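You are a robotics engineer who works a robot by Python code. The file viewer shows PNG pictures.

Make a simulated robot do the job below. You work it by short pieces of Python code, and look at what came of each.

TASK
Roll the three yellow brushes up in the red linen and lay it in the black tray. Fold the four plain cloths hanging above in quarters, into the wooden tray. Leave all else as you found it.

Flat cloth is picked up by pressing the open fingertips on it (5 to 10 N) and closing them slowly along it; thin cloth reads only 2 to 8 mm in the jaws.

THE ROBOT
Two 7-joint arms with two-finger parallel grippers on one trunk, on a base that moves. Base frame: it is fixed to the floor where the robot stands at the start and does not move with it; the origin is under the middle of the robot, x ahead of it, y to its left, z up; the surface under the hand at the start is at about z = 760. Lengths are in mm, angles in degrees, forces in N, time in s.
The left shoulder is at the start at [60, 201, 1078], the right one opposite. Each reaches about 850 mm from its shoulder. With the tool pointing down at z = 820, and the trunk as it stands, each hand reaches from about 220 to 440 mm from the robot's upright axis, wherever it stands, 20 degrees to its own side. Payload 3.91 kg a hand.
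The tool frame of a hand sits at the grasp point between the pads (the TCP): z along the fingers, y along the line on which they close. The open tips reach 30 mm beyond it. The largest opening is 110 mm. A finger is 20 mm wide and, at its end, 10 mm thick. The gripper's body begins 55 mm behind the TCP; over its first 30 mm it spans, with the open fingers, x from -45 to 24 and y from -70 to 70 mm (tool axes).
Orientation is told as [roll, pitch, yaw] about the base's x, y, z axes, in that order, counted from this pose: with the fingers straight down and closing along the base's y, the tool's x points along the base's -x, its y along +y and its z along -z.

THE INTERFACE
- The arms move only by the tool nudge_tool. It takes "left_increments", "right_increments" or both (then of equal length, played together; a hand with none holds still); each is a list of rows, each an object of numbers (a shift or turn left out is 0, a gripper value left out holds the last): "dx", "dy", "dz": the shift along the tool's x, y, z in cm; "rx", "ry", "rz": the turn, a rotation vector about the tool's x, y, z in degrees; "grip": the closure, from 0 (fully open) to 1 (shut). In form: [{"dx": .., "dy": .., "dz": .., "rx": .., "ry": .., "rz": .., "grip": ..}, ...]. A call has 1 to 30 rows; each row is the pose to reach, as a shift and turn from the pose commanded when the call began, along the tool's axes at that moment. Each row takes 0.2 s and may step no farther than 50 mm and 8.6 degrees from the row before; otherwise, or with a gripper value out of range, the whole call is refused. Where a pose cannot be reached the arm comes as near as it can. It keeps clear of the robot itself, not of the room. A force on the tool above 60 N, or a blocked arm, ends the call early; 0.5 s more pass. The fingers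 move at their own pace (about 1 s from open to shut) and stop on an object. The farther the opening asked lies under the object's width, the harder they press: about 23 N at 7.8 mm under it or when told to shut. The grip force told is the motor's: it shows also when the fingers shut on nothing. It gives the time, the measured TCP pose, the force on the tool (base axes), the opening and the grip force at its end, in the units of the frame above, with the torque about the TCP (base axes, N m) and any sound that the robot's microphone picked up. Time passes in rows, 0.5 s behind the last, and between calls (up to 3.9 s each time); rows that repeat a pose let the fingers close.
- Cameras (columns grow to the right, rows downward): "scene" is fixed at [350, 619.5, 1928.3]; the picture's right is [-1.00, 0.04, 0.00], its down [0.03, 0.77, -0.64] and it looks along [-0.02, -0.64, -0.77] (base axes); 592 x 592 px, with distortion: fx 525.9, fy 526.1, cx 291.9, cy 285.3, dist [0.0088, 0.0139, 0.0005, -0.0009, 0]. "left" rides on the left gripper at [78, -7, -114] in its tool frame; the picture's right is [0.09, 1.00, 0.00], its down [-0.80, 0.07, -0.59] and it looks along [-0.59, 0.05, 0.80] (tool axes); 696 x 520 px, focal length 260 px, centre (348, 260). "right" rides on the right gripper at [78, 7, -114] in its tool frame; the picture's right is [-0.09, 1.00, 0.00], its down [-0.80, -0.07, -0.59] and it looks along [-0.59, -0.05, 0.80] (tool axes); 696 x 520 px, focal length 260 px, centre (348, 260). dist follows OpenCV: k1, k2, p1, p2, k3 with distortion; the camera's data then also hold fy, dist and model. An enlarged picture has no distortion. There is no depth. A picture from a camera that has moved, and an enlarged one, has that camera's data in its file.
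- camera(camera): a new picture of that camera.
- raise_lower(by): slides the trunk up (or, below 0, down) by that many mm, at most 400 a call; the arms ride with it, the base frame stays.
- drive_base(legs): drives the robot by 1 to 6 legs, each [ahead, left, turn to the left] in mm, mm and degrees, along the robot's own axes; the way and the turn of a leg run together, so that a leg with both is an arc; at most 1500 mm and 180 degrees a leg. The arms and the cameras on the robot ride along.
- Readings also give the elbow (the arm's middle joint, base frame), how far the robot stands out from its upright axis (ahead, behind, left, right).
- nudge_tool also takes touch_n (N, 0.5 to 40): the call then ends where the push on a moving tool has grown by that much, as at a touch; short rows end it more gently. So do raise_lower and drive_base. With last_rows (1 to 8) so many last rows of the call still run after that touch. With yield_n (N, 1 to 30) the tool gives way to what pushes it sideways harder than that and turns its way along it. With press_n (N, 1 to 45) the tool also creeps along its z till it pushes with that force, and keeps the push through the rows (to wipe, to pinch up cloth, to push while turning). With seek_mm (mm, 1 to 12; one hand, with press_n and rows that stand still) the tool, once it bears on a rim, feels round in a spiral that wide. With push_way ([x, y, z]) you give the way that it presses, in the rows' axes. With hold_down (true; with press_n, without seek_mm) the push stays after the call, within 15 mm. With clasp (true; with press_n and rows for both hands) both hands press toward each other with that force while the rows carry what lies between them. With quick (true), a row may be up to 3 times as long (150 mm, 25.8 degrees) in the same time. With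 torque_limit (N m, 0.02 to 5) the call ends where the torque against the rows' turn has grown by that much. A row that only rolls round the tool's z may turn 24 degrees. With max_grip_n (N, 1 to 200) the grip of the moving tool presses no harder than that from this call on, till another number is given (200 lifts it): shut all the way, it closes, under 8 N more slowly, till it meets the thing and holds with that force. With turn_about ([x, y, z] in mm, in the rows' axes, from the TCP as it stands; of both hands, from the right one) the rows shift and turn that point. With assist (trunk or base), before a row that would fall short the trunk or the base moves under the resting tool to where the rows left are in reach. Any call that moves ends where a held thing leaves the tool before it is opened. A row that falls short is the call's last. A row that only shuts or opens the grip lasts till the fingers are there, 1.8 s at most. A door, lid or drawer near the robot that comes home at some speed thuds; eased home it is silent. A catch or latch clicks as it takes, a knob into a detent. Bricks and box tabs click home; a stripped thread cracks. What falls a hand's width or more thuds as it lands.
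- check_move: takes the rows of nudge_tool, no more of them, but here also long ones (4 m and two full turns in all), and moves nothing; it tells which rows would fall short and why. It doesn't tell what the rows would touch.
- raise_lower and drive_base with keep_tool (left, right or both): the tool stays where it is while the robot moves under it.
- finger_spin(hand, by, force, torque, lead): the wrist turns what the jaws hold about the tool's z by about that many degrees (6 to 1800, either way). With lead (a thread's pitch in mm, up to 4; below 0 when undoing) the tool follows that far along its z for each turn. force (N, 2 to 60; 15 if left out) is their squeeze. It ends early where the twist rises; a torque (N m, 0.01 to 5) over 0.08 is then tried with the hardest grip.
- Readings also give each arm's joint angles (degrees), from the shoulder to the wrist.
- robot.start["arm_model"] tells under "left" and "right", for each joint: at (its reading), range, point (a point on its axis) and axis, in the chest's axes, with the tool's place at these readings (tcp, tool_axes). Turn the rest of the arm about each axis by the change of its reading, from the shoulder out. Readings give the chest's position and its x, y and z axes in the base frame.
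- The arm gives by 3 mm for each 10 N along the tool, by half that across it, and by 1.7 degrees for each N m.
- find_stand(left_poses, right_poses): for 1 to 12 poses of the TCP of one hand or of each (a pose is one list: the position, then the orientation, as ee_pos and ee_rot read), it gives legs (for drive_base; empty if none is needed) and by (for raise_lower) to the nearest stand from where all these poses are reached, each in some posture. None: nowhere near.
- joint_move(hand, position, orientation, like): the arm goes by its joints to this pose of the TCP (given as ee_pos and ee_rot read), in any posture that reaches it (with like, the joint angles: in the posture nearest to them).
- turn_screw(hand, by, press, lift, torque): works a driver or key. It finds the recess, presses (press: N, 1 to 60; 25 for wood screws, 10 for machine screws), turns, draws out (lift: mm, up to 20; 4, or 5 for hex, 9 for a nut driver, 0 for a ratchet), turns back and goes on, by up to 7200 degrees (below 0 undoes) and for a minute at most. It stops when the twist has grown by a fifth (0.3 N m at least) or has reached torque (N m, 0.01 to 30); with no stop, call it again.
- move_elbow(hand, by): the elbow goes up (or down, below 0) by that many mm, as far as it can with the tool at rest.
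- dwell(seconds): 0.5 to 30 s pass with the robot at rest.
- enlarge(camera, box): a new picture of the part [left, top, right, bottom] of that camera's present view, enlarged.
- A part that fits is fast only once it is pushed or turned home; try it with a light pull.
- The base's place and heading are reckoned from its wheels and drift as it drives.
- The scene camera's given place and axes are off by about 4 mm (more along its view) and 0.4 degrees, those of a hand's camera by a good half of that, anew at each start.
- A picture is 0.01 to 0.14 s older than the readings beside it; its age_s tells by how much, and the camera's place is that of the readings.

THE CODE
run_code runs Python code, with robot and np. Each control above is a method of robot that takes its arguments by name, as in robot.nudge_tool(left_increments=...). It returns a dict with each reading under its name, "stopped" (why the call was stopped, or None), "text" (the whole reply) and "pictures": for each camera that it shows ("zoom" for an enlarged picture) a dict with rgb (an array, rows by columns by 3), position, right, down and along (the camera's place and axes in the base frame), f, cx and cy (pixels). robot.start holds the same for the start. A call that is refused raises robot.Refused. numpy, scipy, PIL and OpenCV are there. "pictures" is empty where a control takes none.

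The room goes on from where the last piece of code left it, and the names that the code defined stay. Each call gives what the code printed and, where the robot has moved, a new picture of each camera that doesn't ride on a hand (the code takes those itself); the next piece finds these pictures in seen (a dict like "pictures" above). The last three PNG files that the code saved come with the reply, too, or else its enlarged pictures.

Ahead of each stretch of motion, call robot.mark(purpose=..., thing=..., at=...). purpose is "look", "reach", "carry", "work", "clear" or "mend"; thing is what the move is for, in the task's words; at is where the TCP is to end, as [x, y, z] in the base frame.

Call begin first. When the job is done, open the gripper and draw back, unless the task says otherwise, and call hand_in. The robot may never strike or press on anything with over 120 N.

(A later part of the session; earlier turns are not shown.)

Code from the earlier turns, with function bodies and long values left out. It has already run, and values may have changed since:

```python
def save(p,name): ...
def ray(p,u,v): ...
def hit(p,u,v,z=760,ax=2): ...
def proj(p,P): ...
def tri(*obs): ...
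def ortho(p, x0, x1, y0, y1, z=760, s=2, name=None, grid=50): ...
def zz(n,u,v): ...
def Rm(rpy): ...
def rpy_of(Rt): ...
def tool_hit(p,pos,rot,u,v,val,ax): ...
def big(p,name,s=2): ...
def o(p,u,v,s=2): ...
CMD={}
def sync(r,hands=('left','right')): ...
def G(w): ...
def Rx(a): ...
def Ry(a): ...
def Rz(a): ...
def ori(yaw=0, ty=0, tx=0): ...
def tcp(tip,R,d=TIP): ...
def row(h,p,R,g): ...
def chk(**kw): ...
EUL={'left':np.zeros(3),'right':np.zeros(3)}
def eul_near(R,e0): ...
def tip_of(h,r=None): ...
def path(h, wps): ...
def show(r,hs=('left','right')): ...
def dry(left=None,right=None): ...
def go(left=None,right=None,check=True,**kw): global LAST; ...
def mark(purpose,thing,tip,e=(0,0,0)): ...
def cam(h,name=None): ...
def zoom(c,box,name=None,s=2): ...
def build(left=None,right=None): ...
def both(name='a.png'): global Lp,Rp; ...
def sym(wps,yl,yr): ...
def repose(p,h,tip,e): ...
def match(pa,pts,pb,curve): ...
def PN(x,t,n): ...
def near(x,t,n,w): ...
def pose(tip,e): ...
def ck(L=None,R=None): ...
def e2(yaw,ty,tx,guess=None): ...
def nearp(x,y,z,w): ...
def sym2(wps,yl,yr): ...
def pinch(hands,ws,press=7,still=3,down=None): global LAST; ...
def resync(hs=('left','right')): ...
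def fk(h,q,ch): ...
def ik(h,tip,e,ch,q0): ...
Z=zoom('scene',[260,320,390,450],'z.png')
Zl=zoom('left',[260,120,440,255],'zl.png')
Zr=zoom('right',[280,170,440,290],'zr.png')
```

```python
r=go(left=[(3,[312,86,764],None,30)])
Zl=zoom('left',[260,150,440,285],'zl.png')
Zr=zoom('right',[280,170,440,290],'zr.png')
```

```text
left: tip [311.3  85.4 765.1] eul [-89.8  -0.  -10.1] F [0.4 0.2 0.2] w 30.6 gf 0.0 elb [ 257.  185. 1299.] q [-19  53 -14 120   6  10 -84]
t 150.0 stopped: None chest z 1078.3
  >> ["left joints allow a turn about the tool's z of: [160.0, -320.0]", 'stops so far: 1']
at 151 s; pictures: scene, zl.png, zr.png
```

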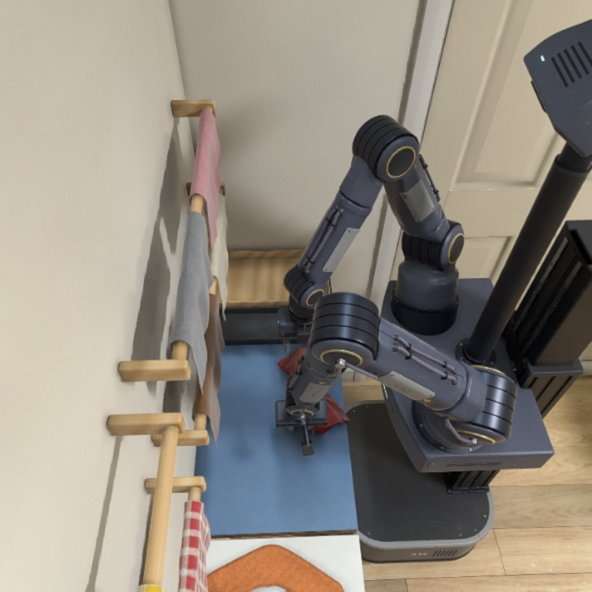

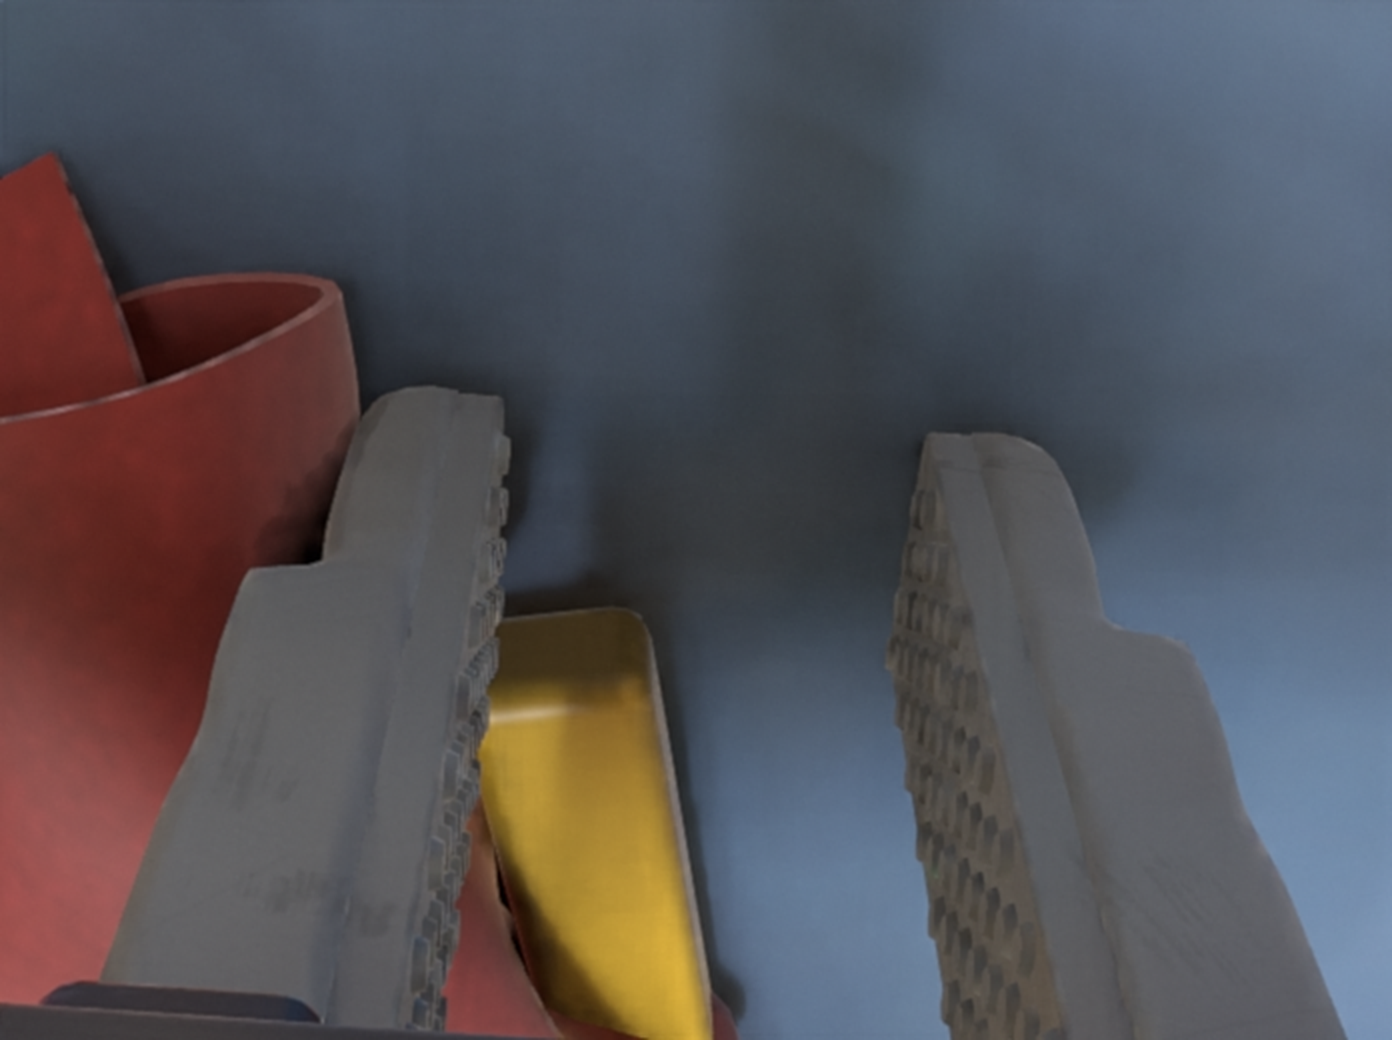

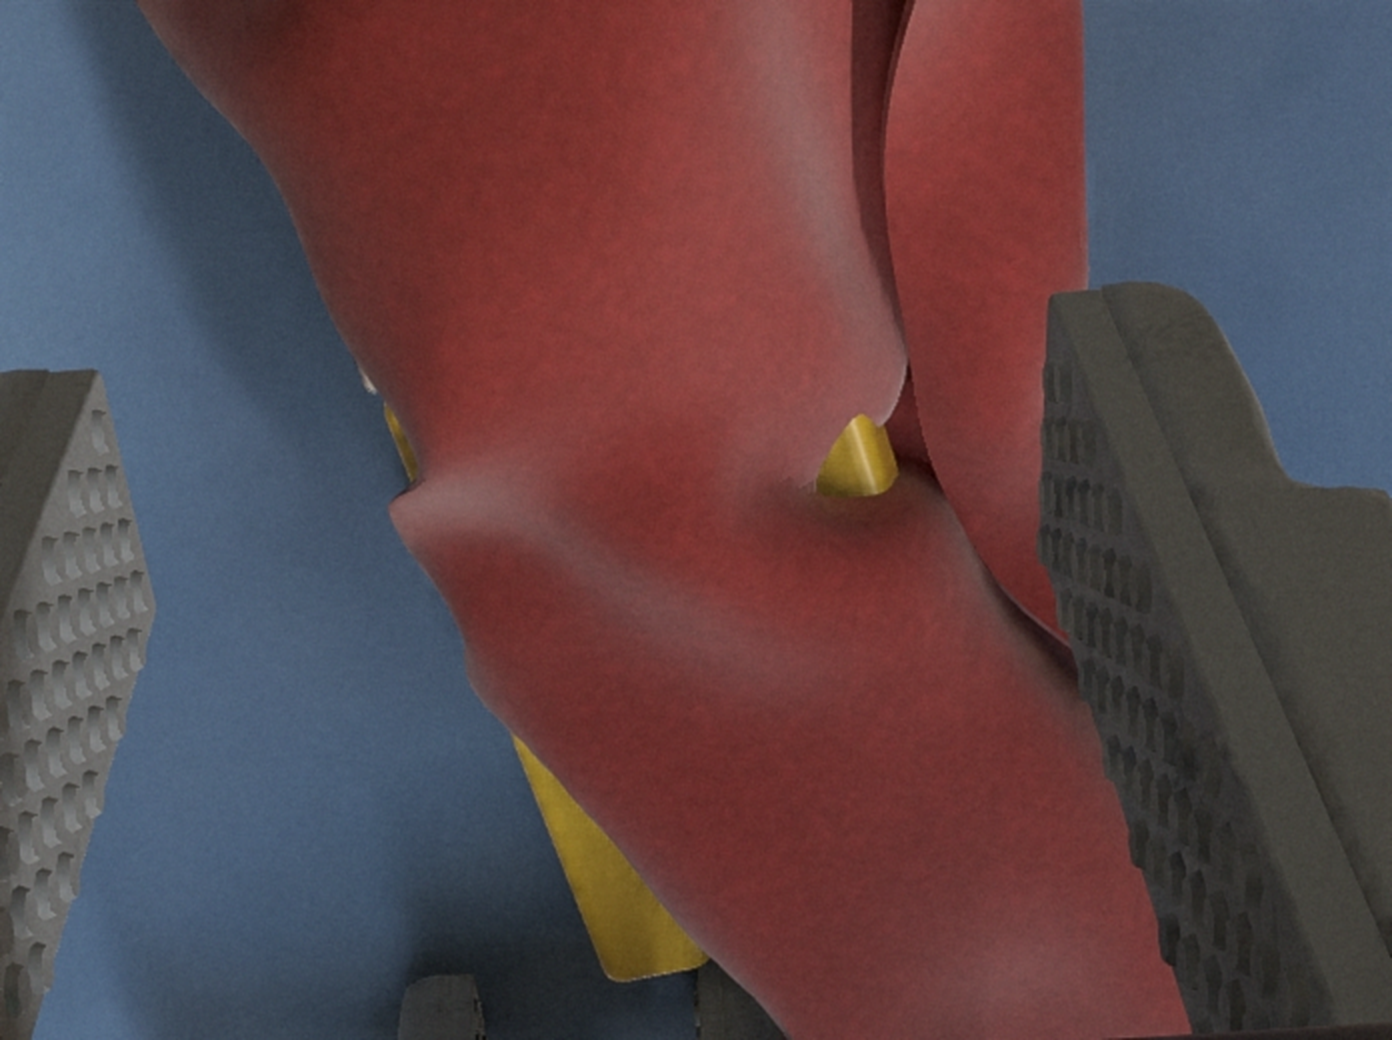

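```python
Rp=cam('right')
Zr=zoom('right',[220,40,520,300],'zr.png')
ortho(Zr,190,400,-150,130,z=772,s=3.5,name='o.png',grid=25)
for u,v in [(612,978),(705,962),(513,738)]: pass
```

```text
at 156 s; pictures: zr.png, o.png
```

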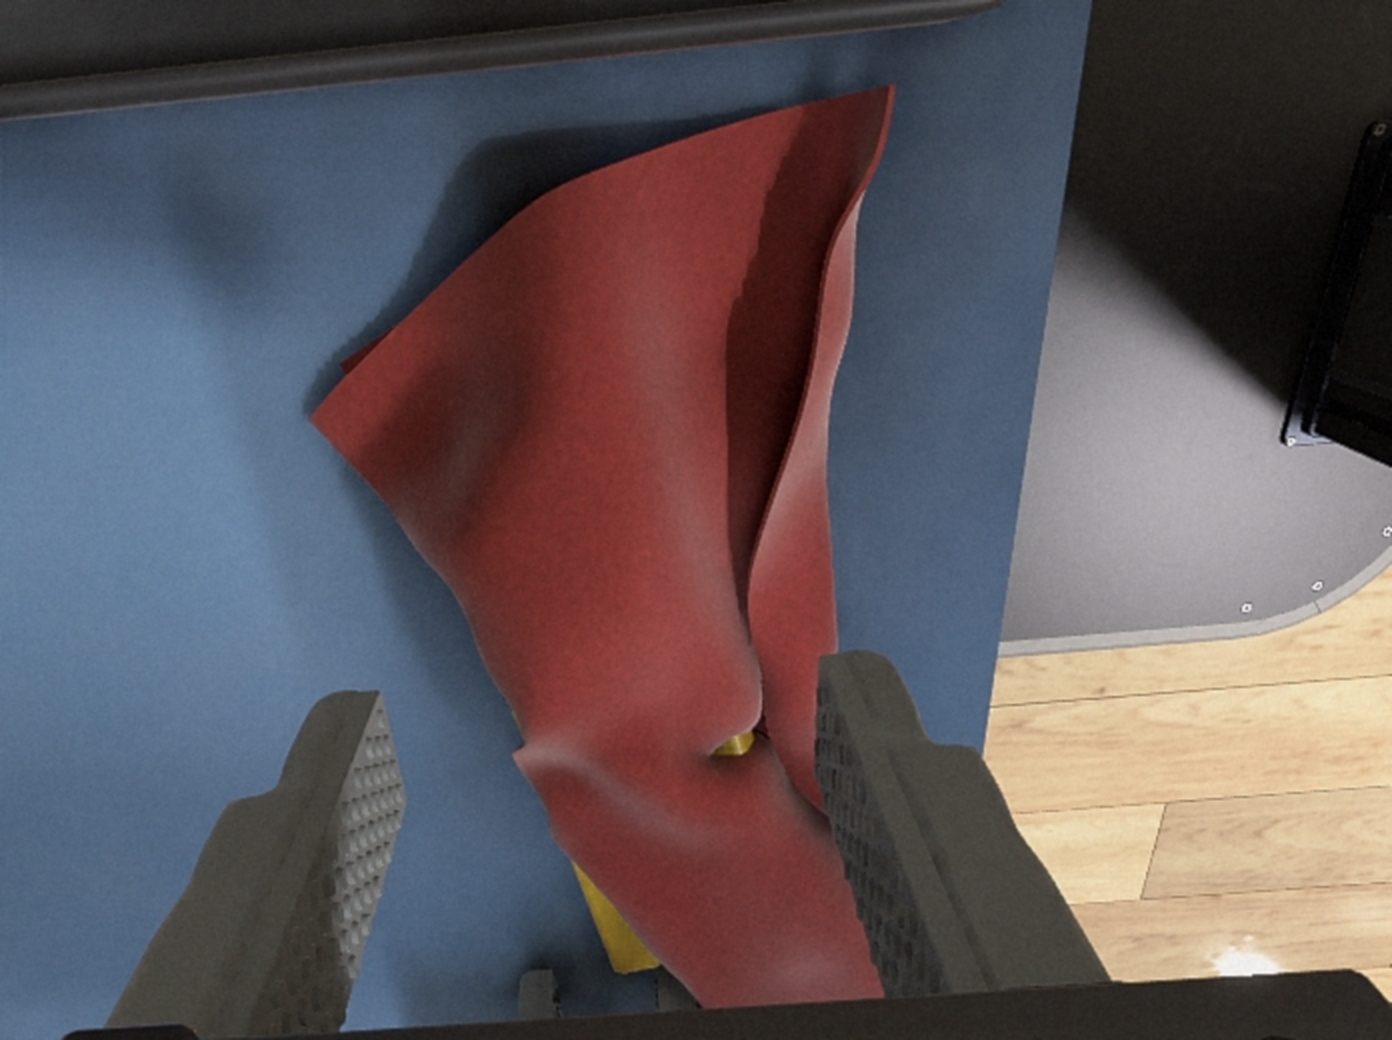

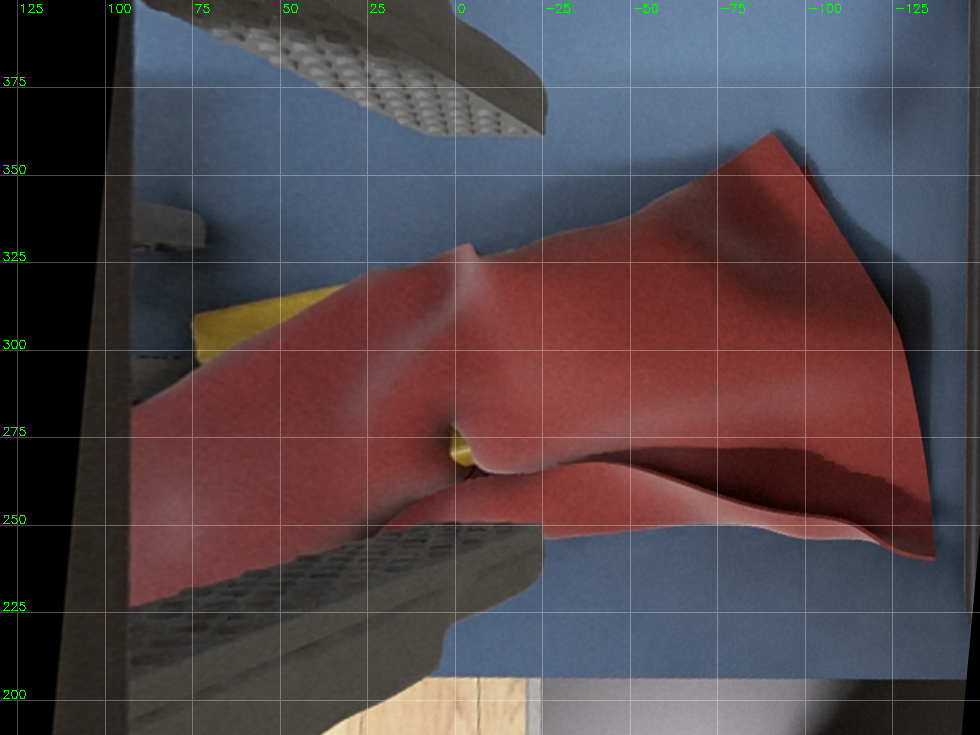

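```python
mark('mend','red linen',[316,-103,763],(105,0,0))
r=go(right=[(4,[316,-103,800],(105,0,0),24),(3,[316,-103,768],None,None)])
r=robot.nudge_tool(right_increments=[row('right',CMD['right'][0],CMD['right'][1],G(24))]*3,press_n=6,hold_down=True); LAST=r; sync(r,('right',)); show(r)
both('a.png')
Zl=zoom('left',[260,150,440,285],'zl.png')
```

```text
right: tip [ 315.4 -103.7  768.5] eul [104.9  -0.1  -0.2] F [-0.1 -0.1  1.1] w 14.6 gf 0.3 elb [ 244. -143. 1306.] q [-29  55 -19 118 -14  15 -74]
t 158.2 stopped: None chest z 1078.3
  >> ["right joints allow a turn about the tool's z of: [320.0, -140.0]", 'stops so far: 1']
left: tip [311.3  85.5 764.4] eul [-89.8  -0.  -10.1] F [0.3 0.1 0.3] w 30.6 gf 0.2 elb [ 258.  185. 1299.] q [-19  53 -13 120   6   9 -84]
right: tip [ 315.5 -103.8  765.9] eul [104.9   0.   -0.2] F [ 0.  -0.5  1.4] w 24.5 gf 0.1 elb [ 246. -142. 1304.] q [-29  56 -19 118 -14  14 -74]
t 159.2 stopped: None chest z 1078.3
  >> ['left_mean force: [0.23, 0.13, 0.29]', 'right_mean force: [0.34, -0.64, 2.41]', 'right_still pressing with: 6', "right joints allow a turn about the tool's z of: [320.0, -140.0]", 'stops so far: 1']
at 160 s; pictures: scene, a.png, zl.png
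```

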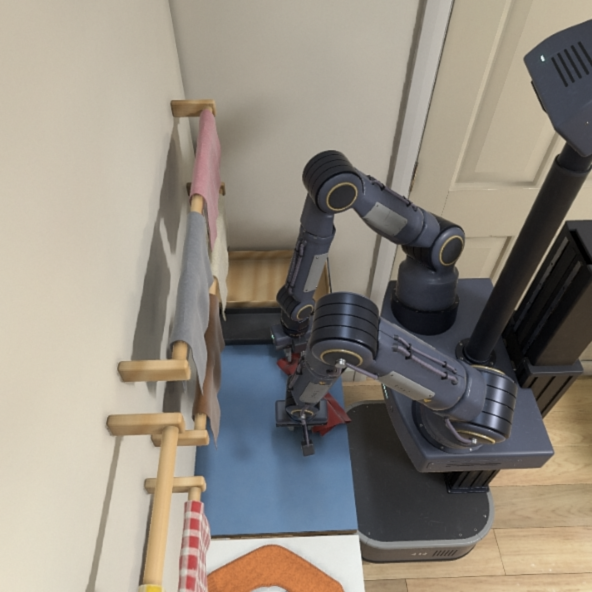

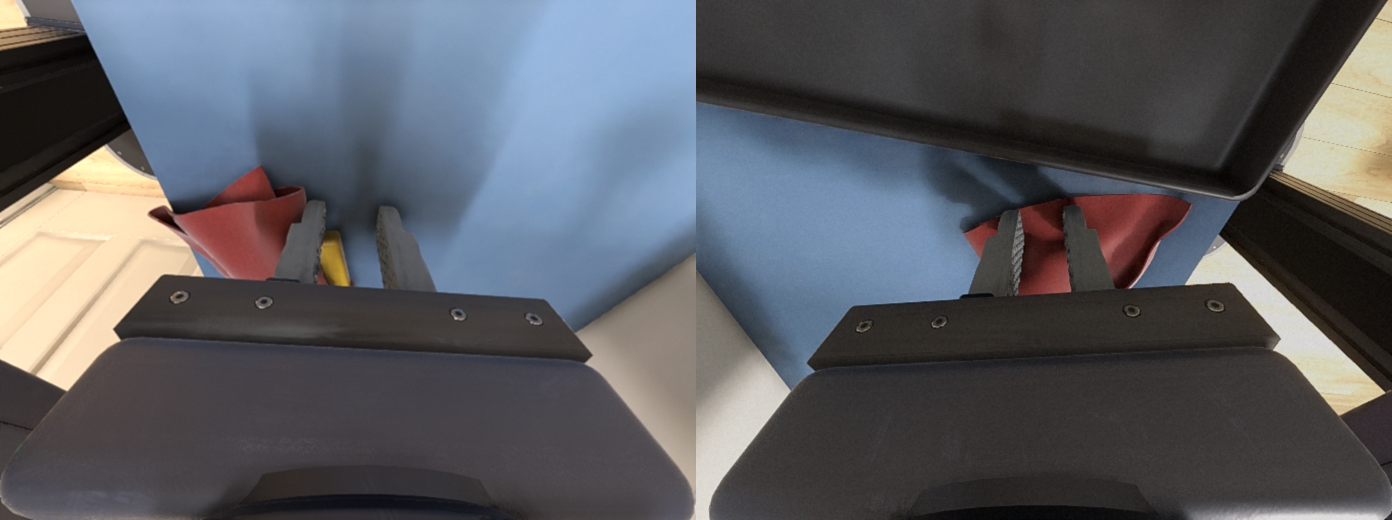

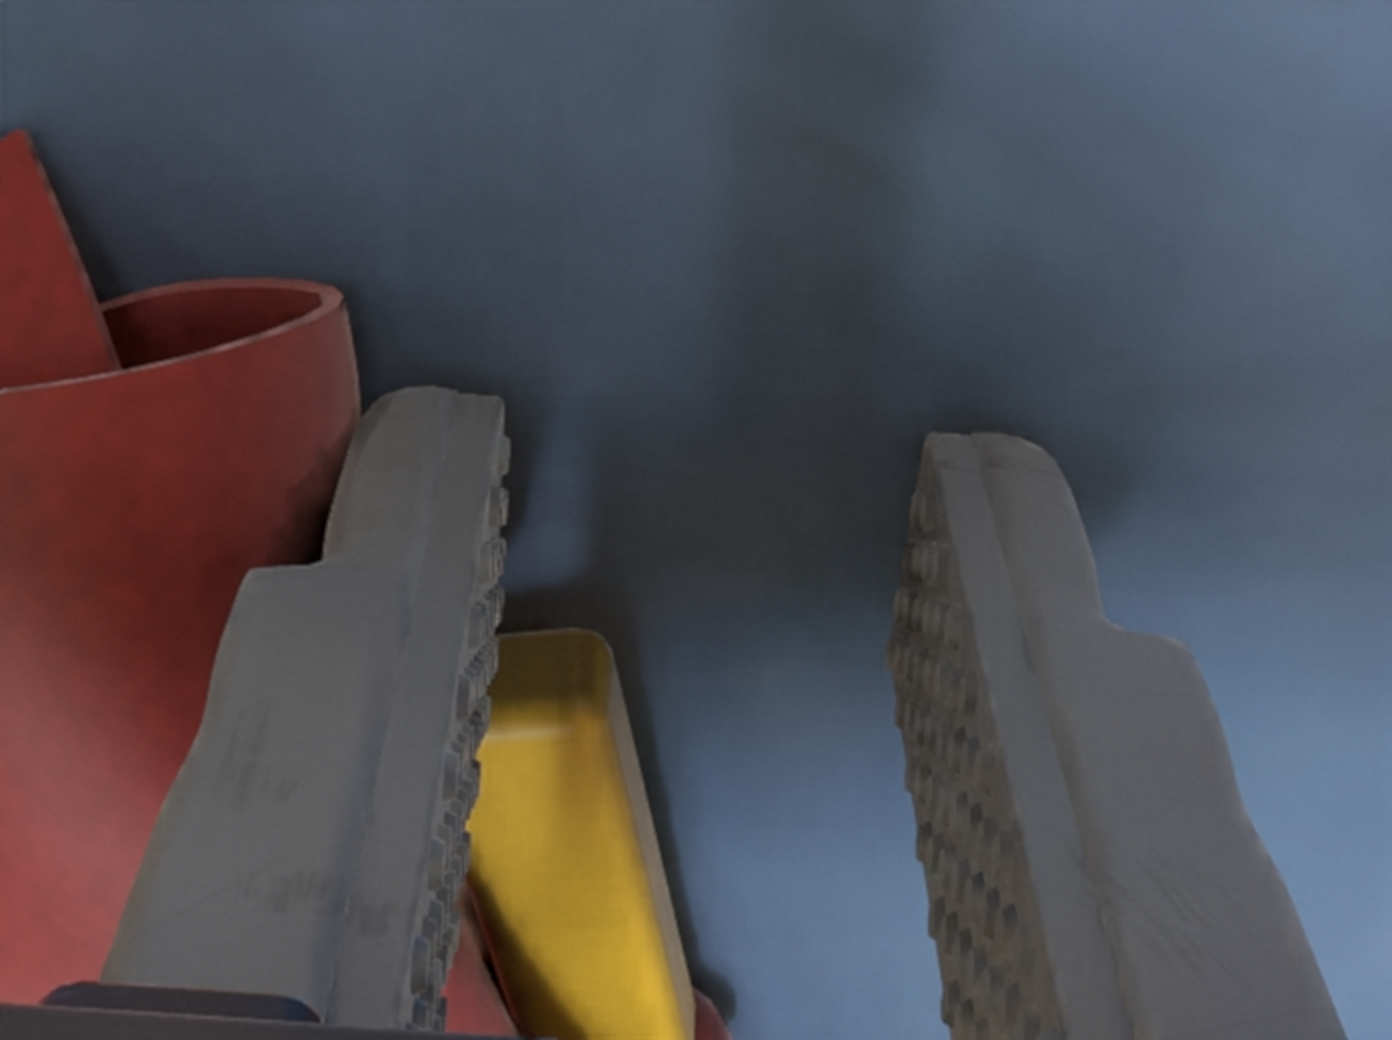

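```python
print([hit(*o(Zl,u,v),z=772.5) for u,v in [(608,722),(680,1030)]])
mark('mend','yellow brush',[299,85,764],(-76,0,-10))
r=go(left=[(4,[299,85,764],(-76,0,-10),30)]); show(r,('right',))
Zl=zoom('left',[260,150,440,285],'zl.png')
```

```text
[array([306.3,  74.5, 772.5]), array([315.8,  34.9, 772.5])]
left: tip [298.7  85.1 764.7] eul [-76.2  -0.2  -9.9] F [0.3 0.4 0.4] w 30.3 gf 0.1 elb [ 255.  179. 1302.] q [-21  53 -14 122  12   7 -76]
t 161.2 stopped: None chest z 1078.3
  >> ['right_still pressing with: 6', "left joints allow a turn about the tool's z of: [170.0, -300.0]", 'stops so far: 1']
right: tip [ 315.5 -103.5  763.9] eul [104.9  -0.1  -0.2] F [-0.4 -0.8  4.7] w 24.1 gf 0.0 elb [ 247. -141. 1302.] q [-29  56 -19 118 -14  14 -74]
t 161.2 stopped: None chest z 1078.3
  >> ['right_still pressing with: 6', "left joints allow a turn about the tool's z of: [170.0, -300.0]", 'stops so far: 1']
at 162 s; pictures: scene, zl.png
```

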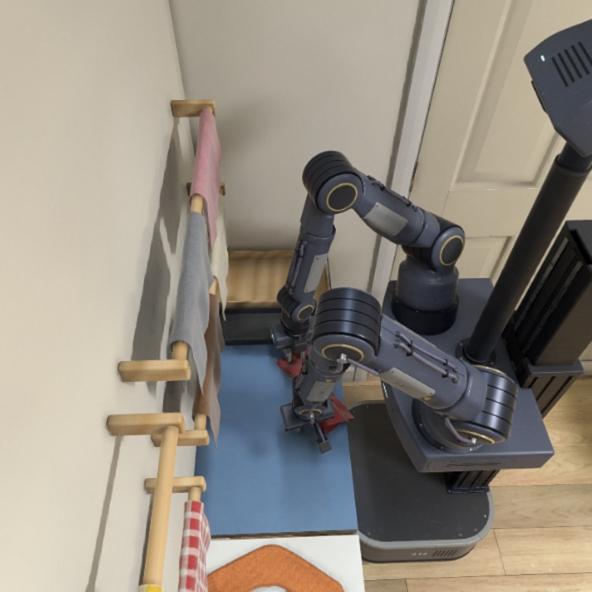

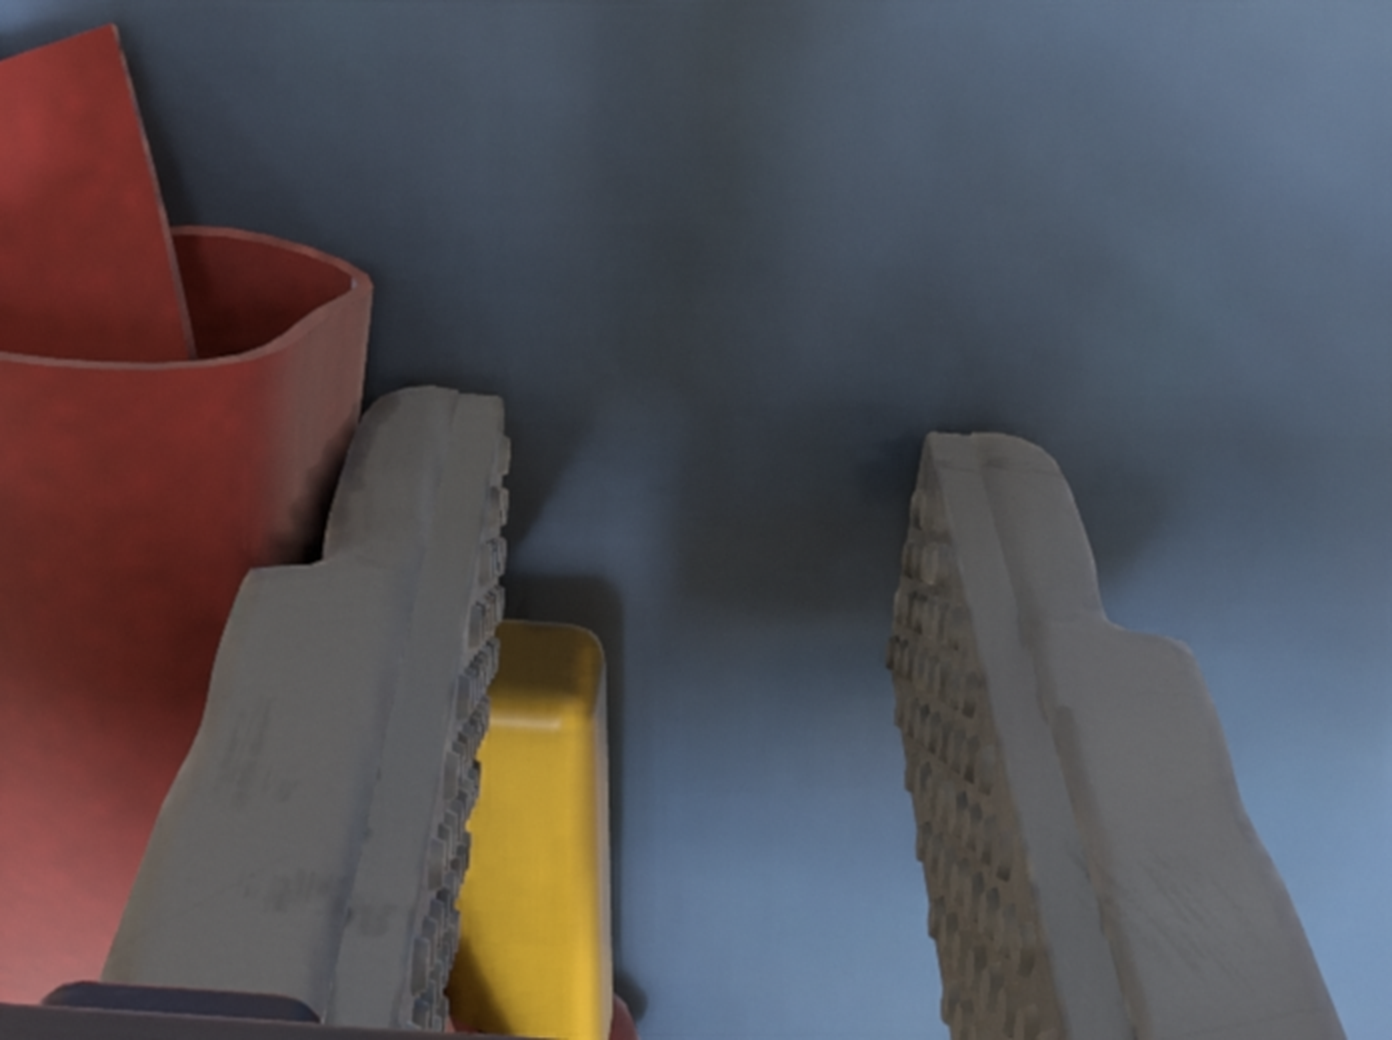

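```python
A=hit(*o(Zl,597,728),z=772.5);B=hit(*o(Zl,603,1030),z=772.5); print(A,B)
d=(B-A)/np.linalg.norm(B-A); n=np.array([-d[1],d[0],0]); print(d,n,np.degrees(np.arctan2(d[0],-d[1])))
P=A+d*12-n*5; print(P)
yw=-90+np.degrees(np.arctan2(d[0],-d[1]))
mark('mend','yellow brush',[P[0],P[1],774],(yw,0,0))
r=go(left=[(2,[302,88,782],None,None),(4,[P[0],P[1],782],(yw,0,0),0),(2,[P[0],P[1],774],None,None)]); show(r,('right',))
Zl=zoom('left',[260,150,440,285],'zl.png')
```

```text
[296.3  71.8 772.5] [308.4  34.1 772.5]
[ 0.3 -1.   0. ] [1.  0.3 0. ] 17.734522738700754
[295.2  58.8 772.5]
left: tip [294.9  58.8 774.2] eul [-72.5  -0.   -0.1] F [ 0.1 -0.1  0.5] w 0.0 gf 17.9 elb [ 211.   71. 1311.] q [-44  59 -27 119  19  15 -64]
t 164.9 stopped: None chest z 1078.1
  >> ['right_still pressing with: 6', "left joints allow a turn about the tool's z of: [190.0, -170.0]", 'stops so far: 1']
right: tip [ 315.6 -103.6  763.8] eul [104.9  -0.   -0.1] F [-0.7 -0.3  5.5] w 24.1 gf 0.0 elb [ 247. -142. 1302.] q [-29  56 -19 118 -14  14 -74]
t 164.9 stopped: None chest z 1078.1
  >> ['right_still pressing with: 6', "left joints allow a turn about the tool's z of: [190.0, -170.0]", 'stops so far: 1']
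at 165 s; pictures: scene, zl.png
```

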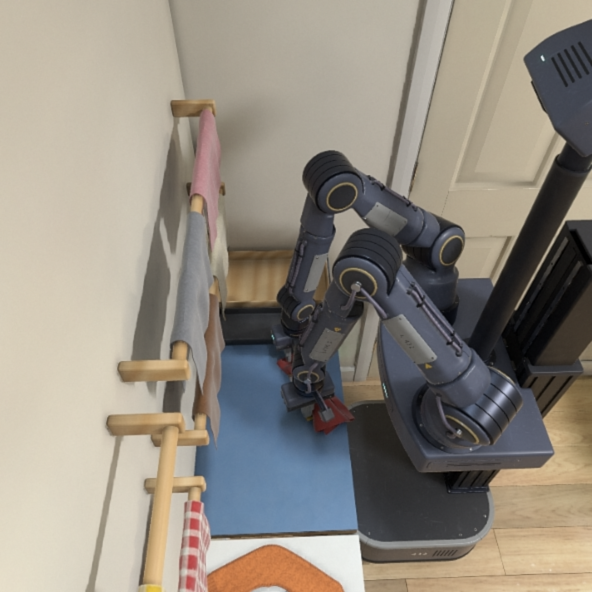

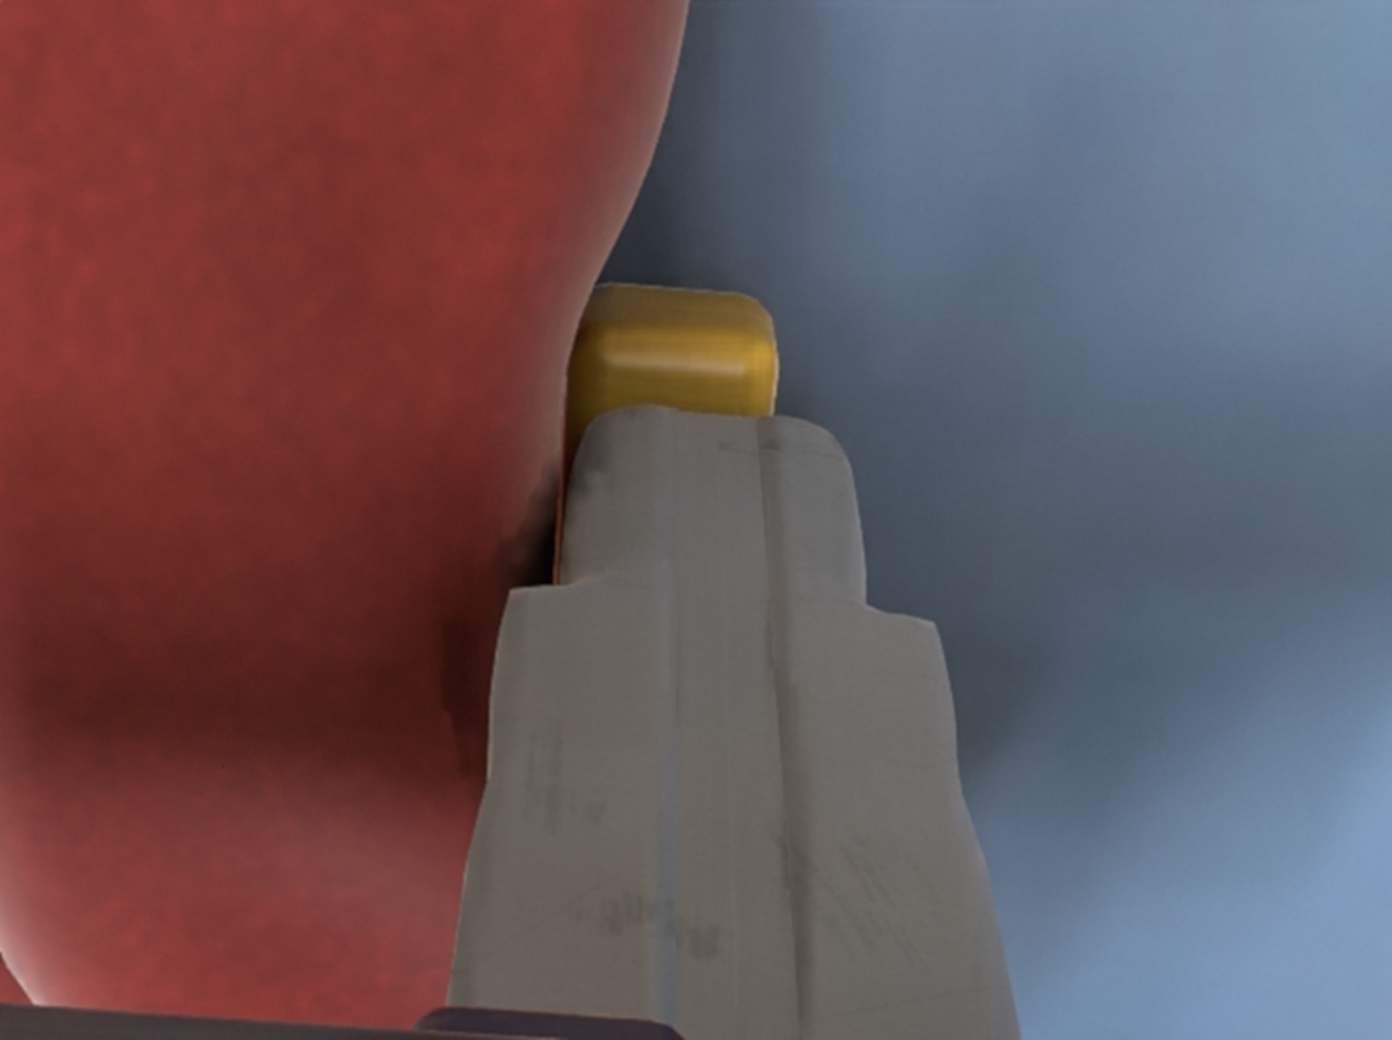

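```python
p0=tip_of('left')
mark('mend','yellow brush',[p0[0]+3,p0[1]+45,774],EUL['left'])
r=go(left=[(3,list(p0),None,None),(9,[p0[0]+3,p0[1]+45,p0[2]],None,None)],press_n=8); show(r,('right',))
both('a.png')
Zl=zoom('left',[220,120,480,315],'zl.png')
```

```text
left: tip [297.3 102.5 771.8] eul [-72.5  -0.1  -0.5] F [-0.2 -3.9  9.5] w 0.0 gf 18.1 elb [ 229.  111. 1312.] q [-36  56 -27 122  16  12 -69]
t 167.7 stopped: None chest z 1078.1
  >> ['right_still pressing with: 6', "left joints allow a turn about the tool's z of: [180.0, -230.0]", 'stops so far: 1']
right: tip [ 315.7 -103.4  763.8] eul [104.8  -0.1  -0.1] F [-1.2  0.1  4.6] w 24.1 gf 0.0 elb [ 248. -142. 1302.] q [-29  56 -19 118 -14  14 -74]
t 167.7 stopped: None chest z 1078.1
  >> ['right_still pressing with: 6', "left joints allow a turn about the tool's z of: [180.0, -230.0]", 'stops so far: 1']
at 169 s; pictures: scene, a.png, zl.png
```

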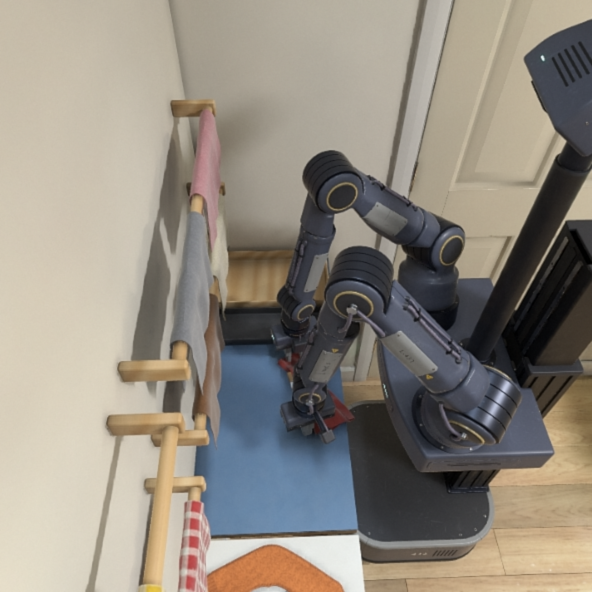

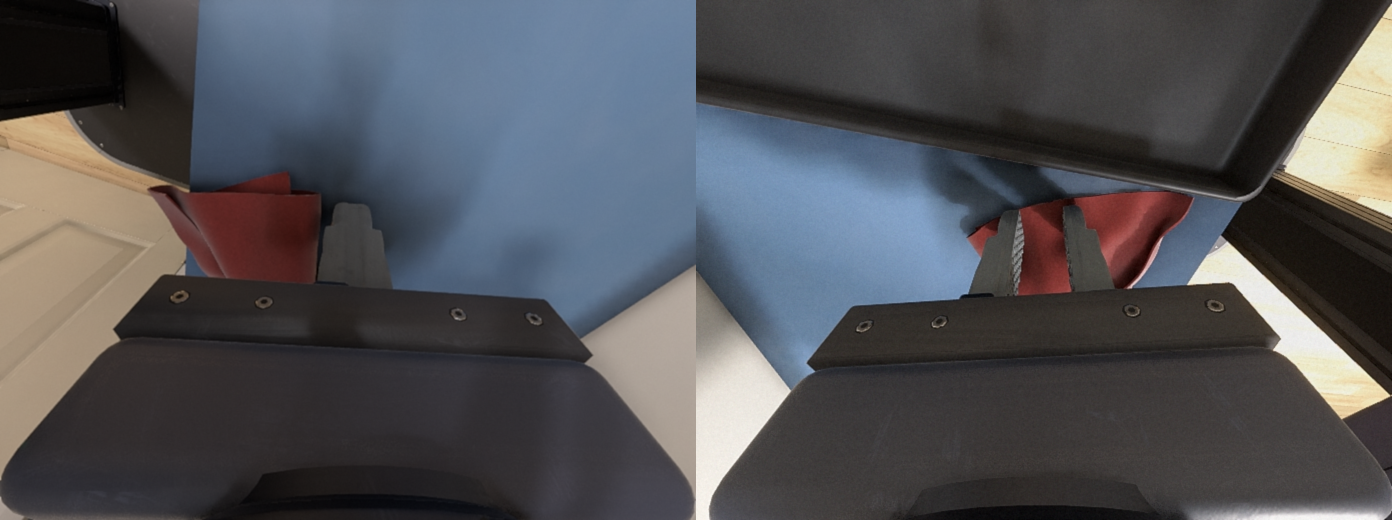

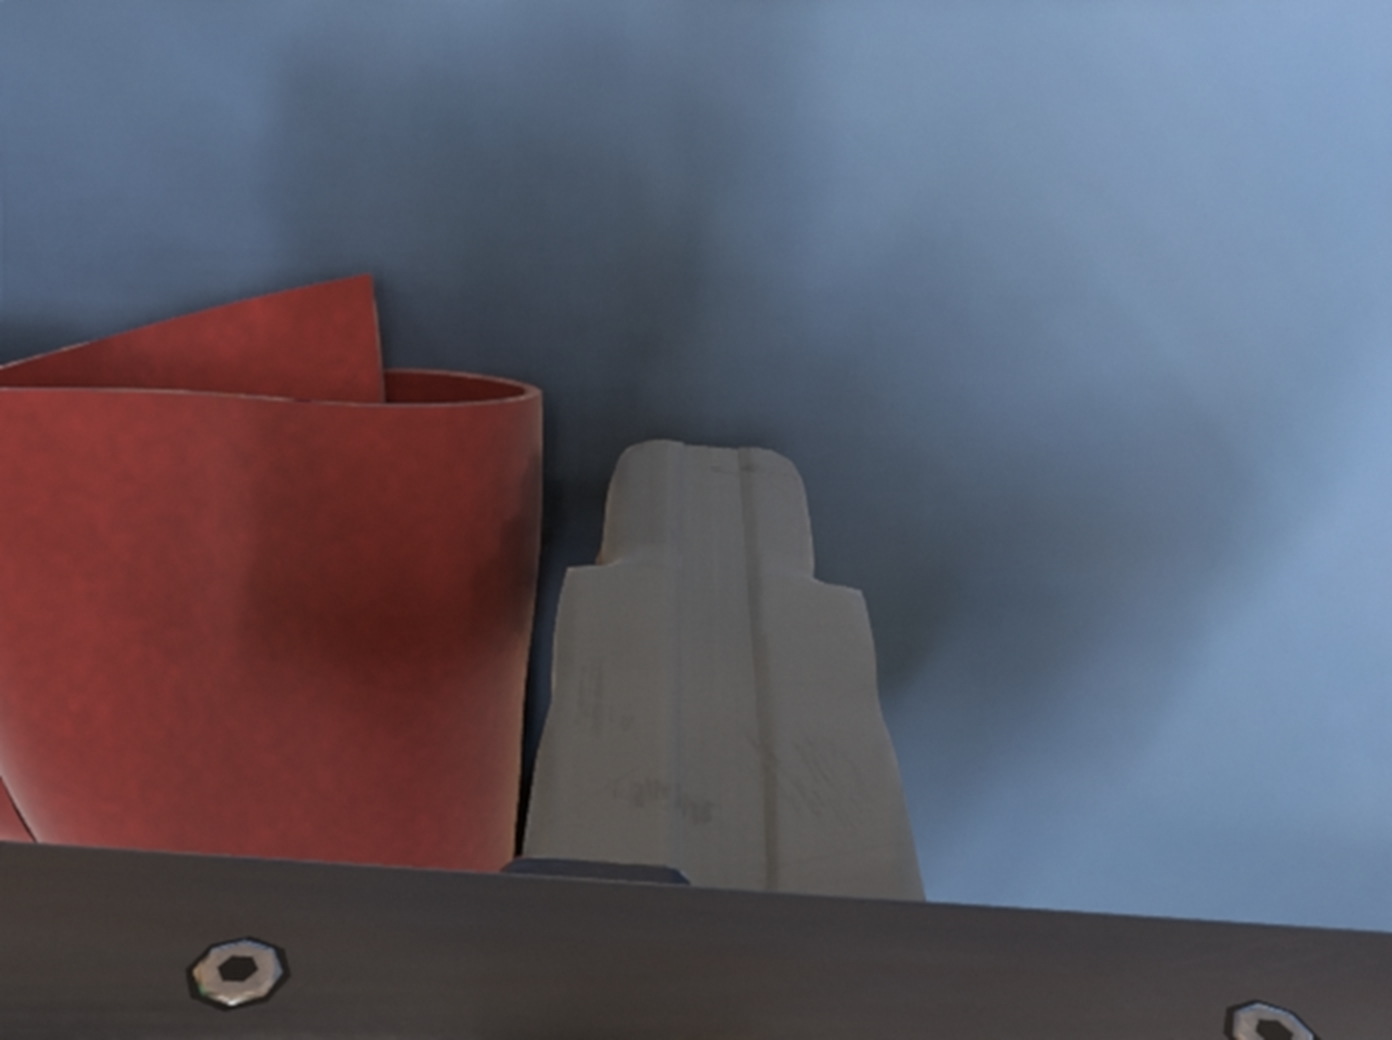

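```python
Z=zoom('scene',[260,340,370,450],'z.png')
```

```text
at 173 s; pictures: z.png
```

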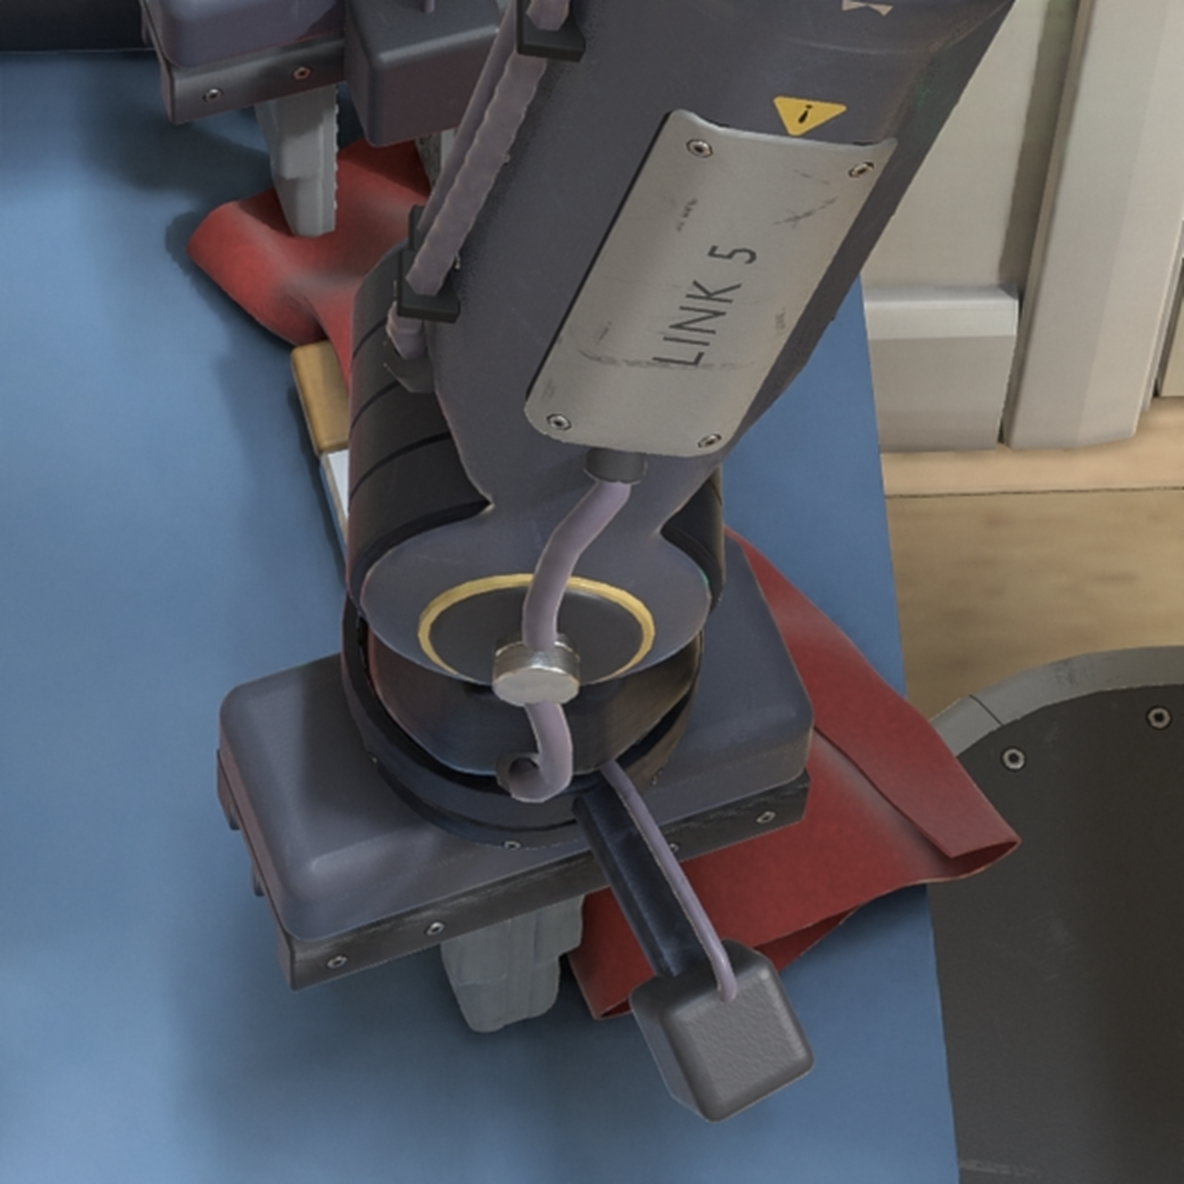

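```python
CMD['left'][2]=1.0
mark('mend','yellow brush',[297,104,800],(-76,0,-12))
r=go(left=[(1,[297,103,780],None,None),(3,[297,106,800],(-76,0,-12),30)]); resync(('left',))
Lp=cam('left')
Zl=zoom('left',[220,120,480,315],'zl.png')
Z=zoom('scene',[260,340,370,450],'z.png')
```

```text
left: tip [297.6 108.  797.9] eul [-75.9  -0.1 -11.2] F [ 0.2 -0.2  0.1] w 29.9 gf 0.1 elb [ 229.  208. 1329.] q [-19  45 -16 125  12  12 -80]
t 174.6 stopped: None chest z 1078.2
  >> ['right_still pressing with: 6', "left joints allow a turn about the tool's z of: [170.0, -310.0]", 'stops so far: 1']
at 175 s; pictures: scene, zl.png, z.png
```

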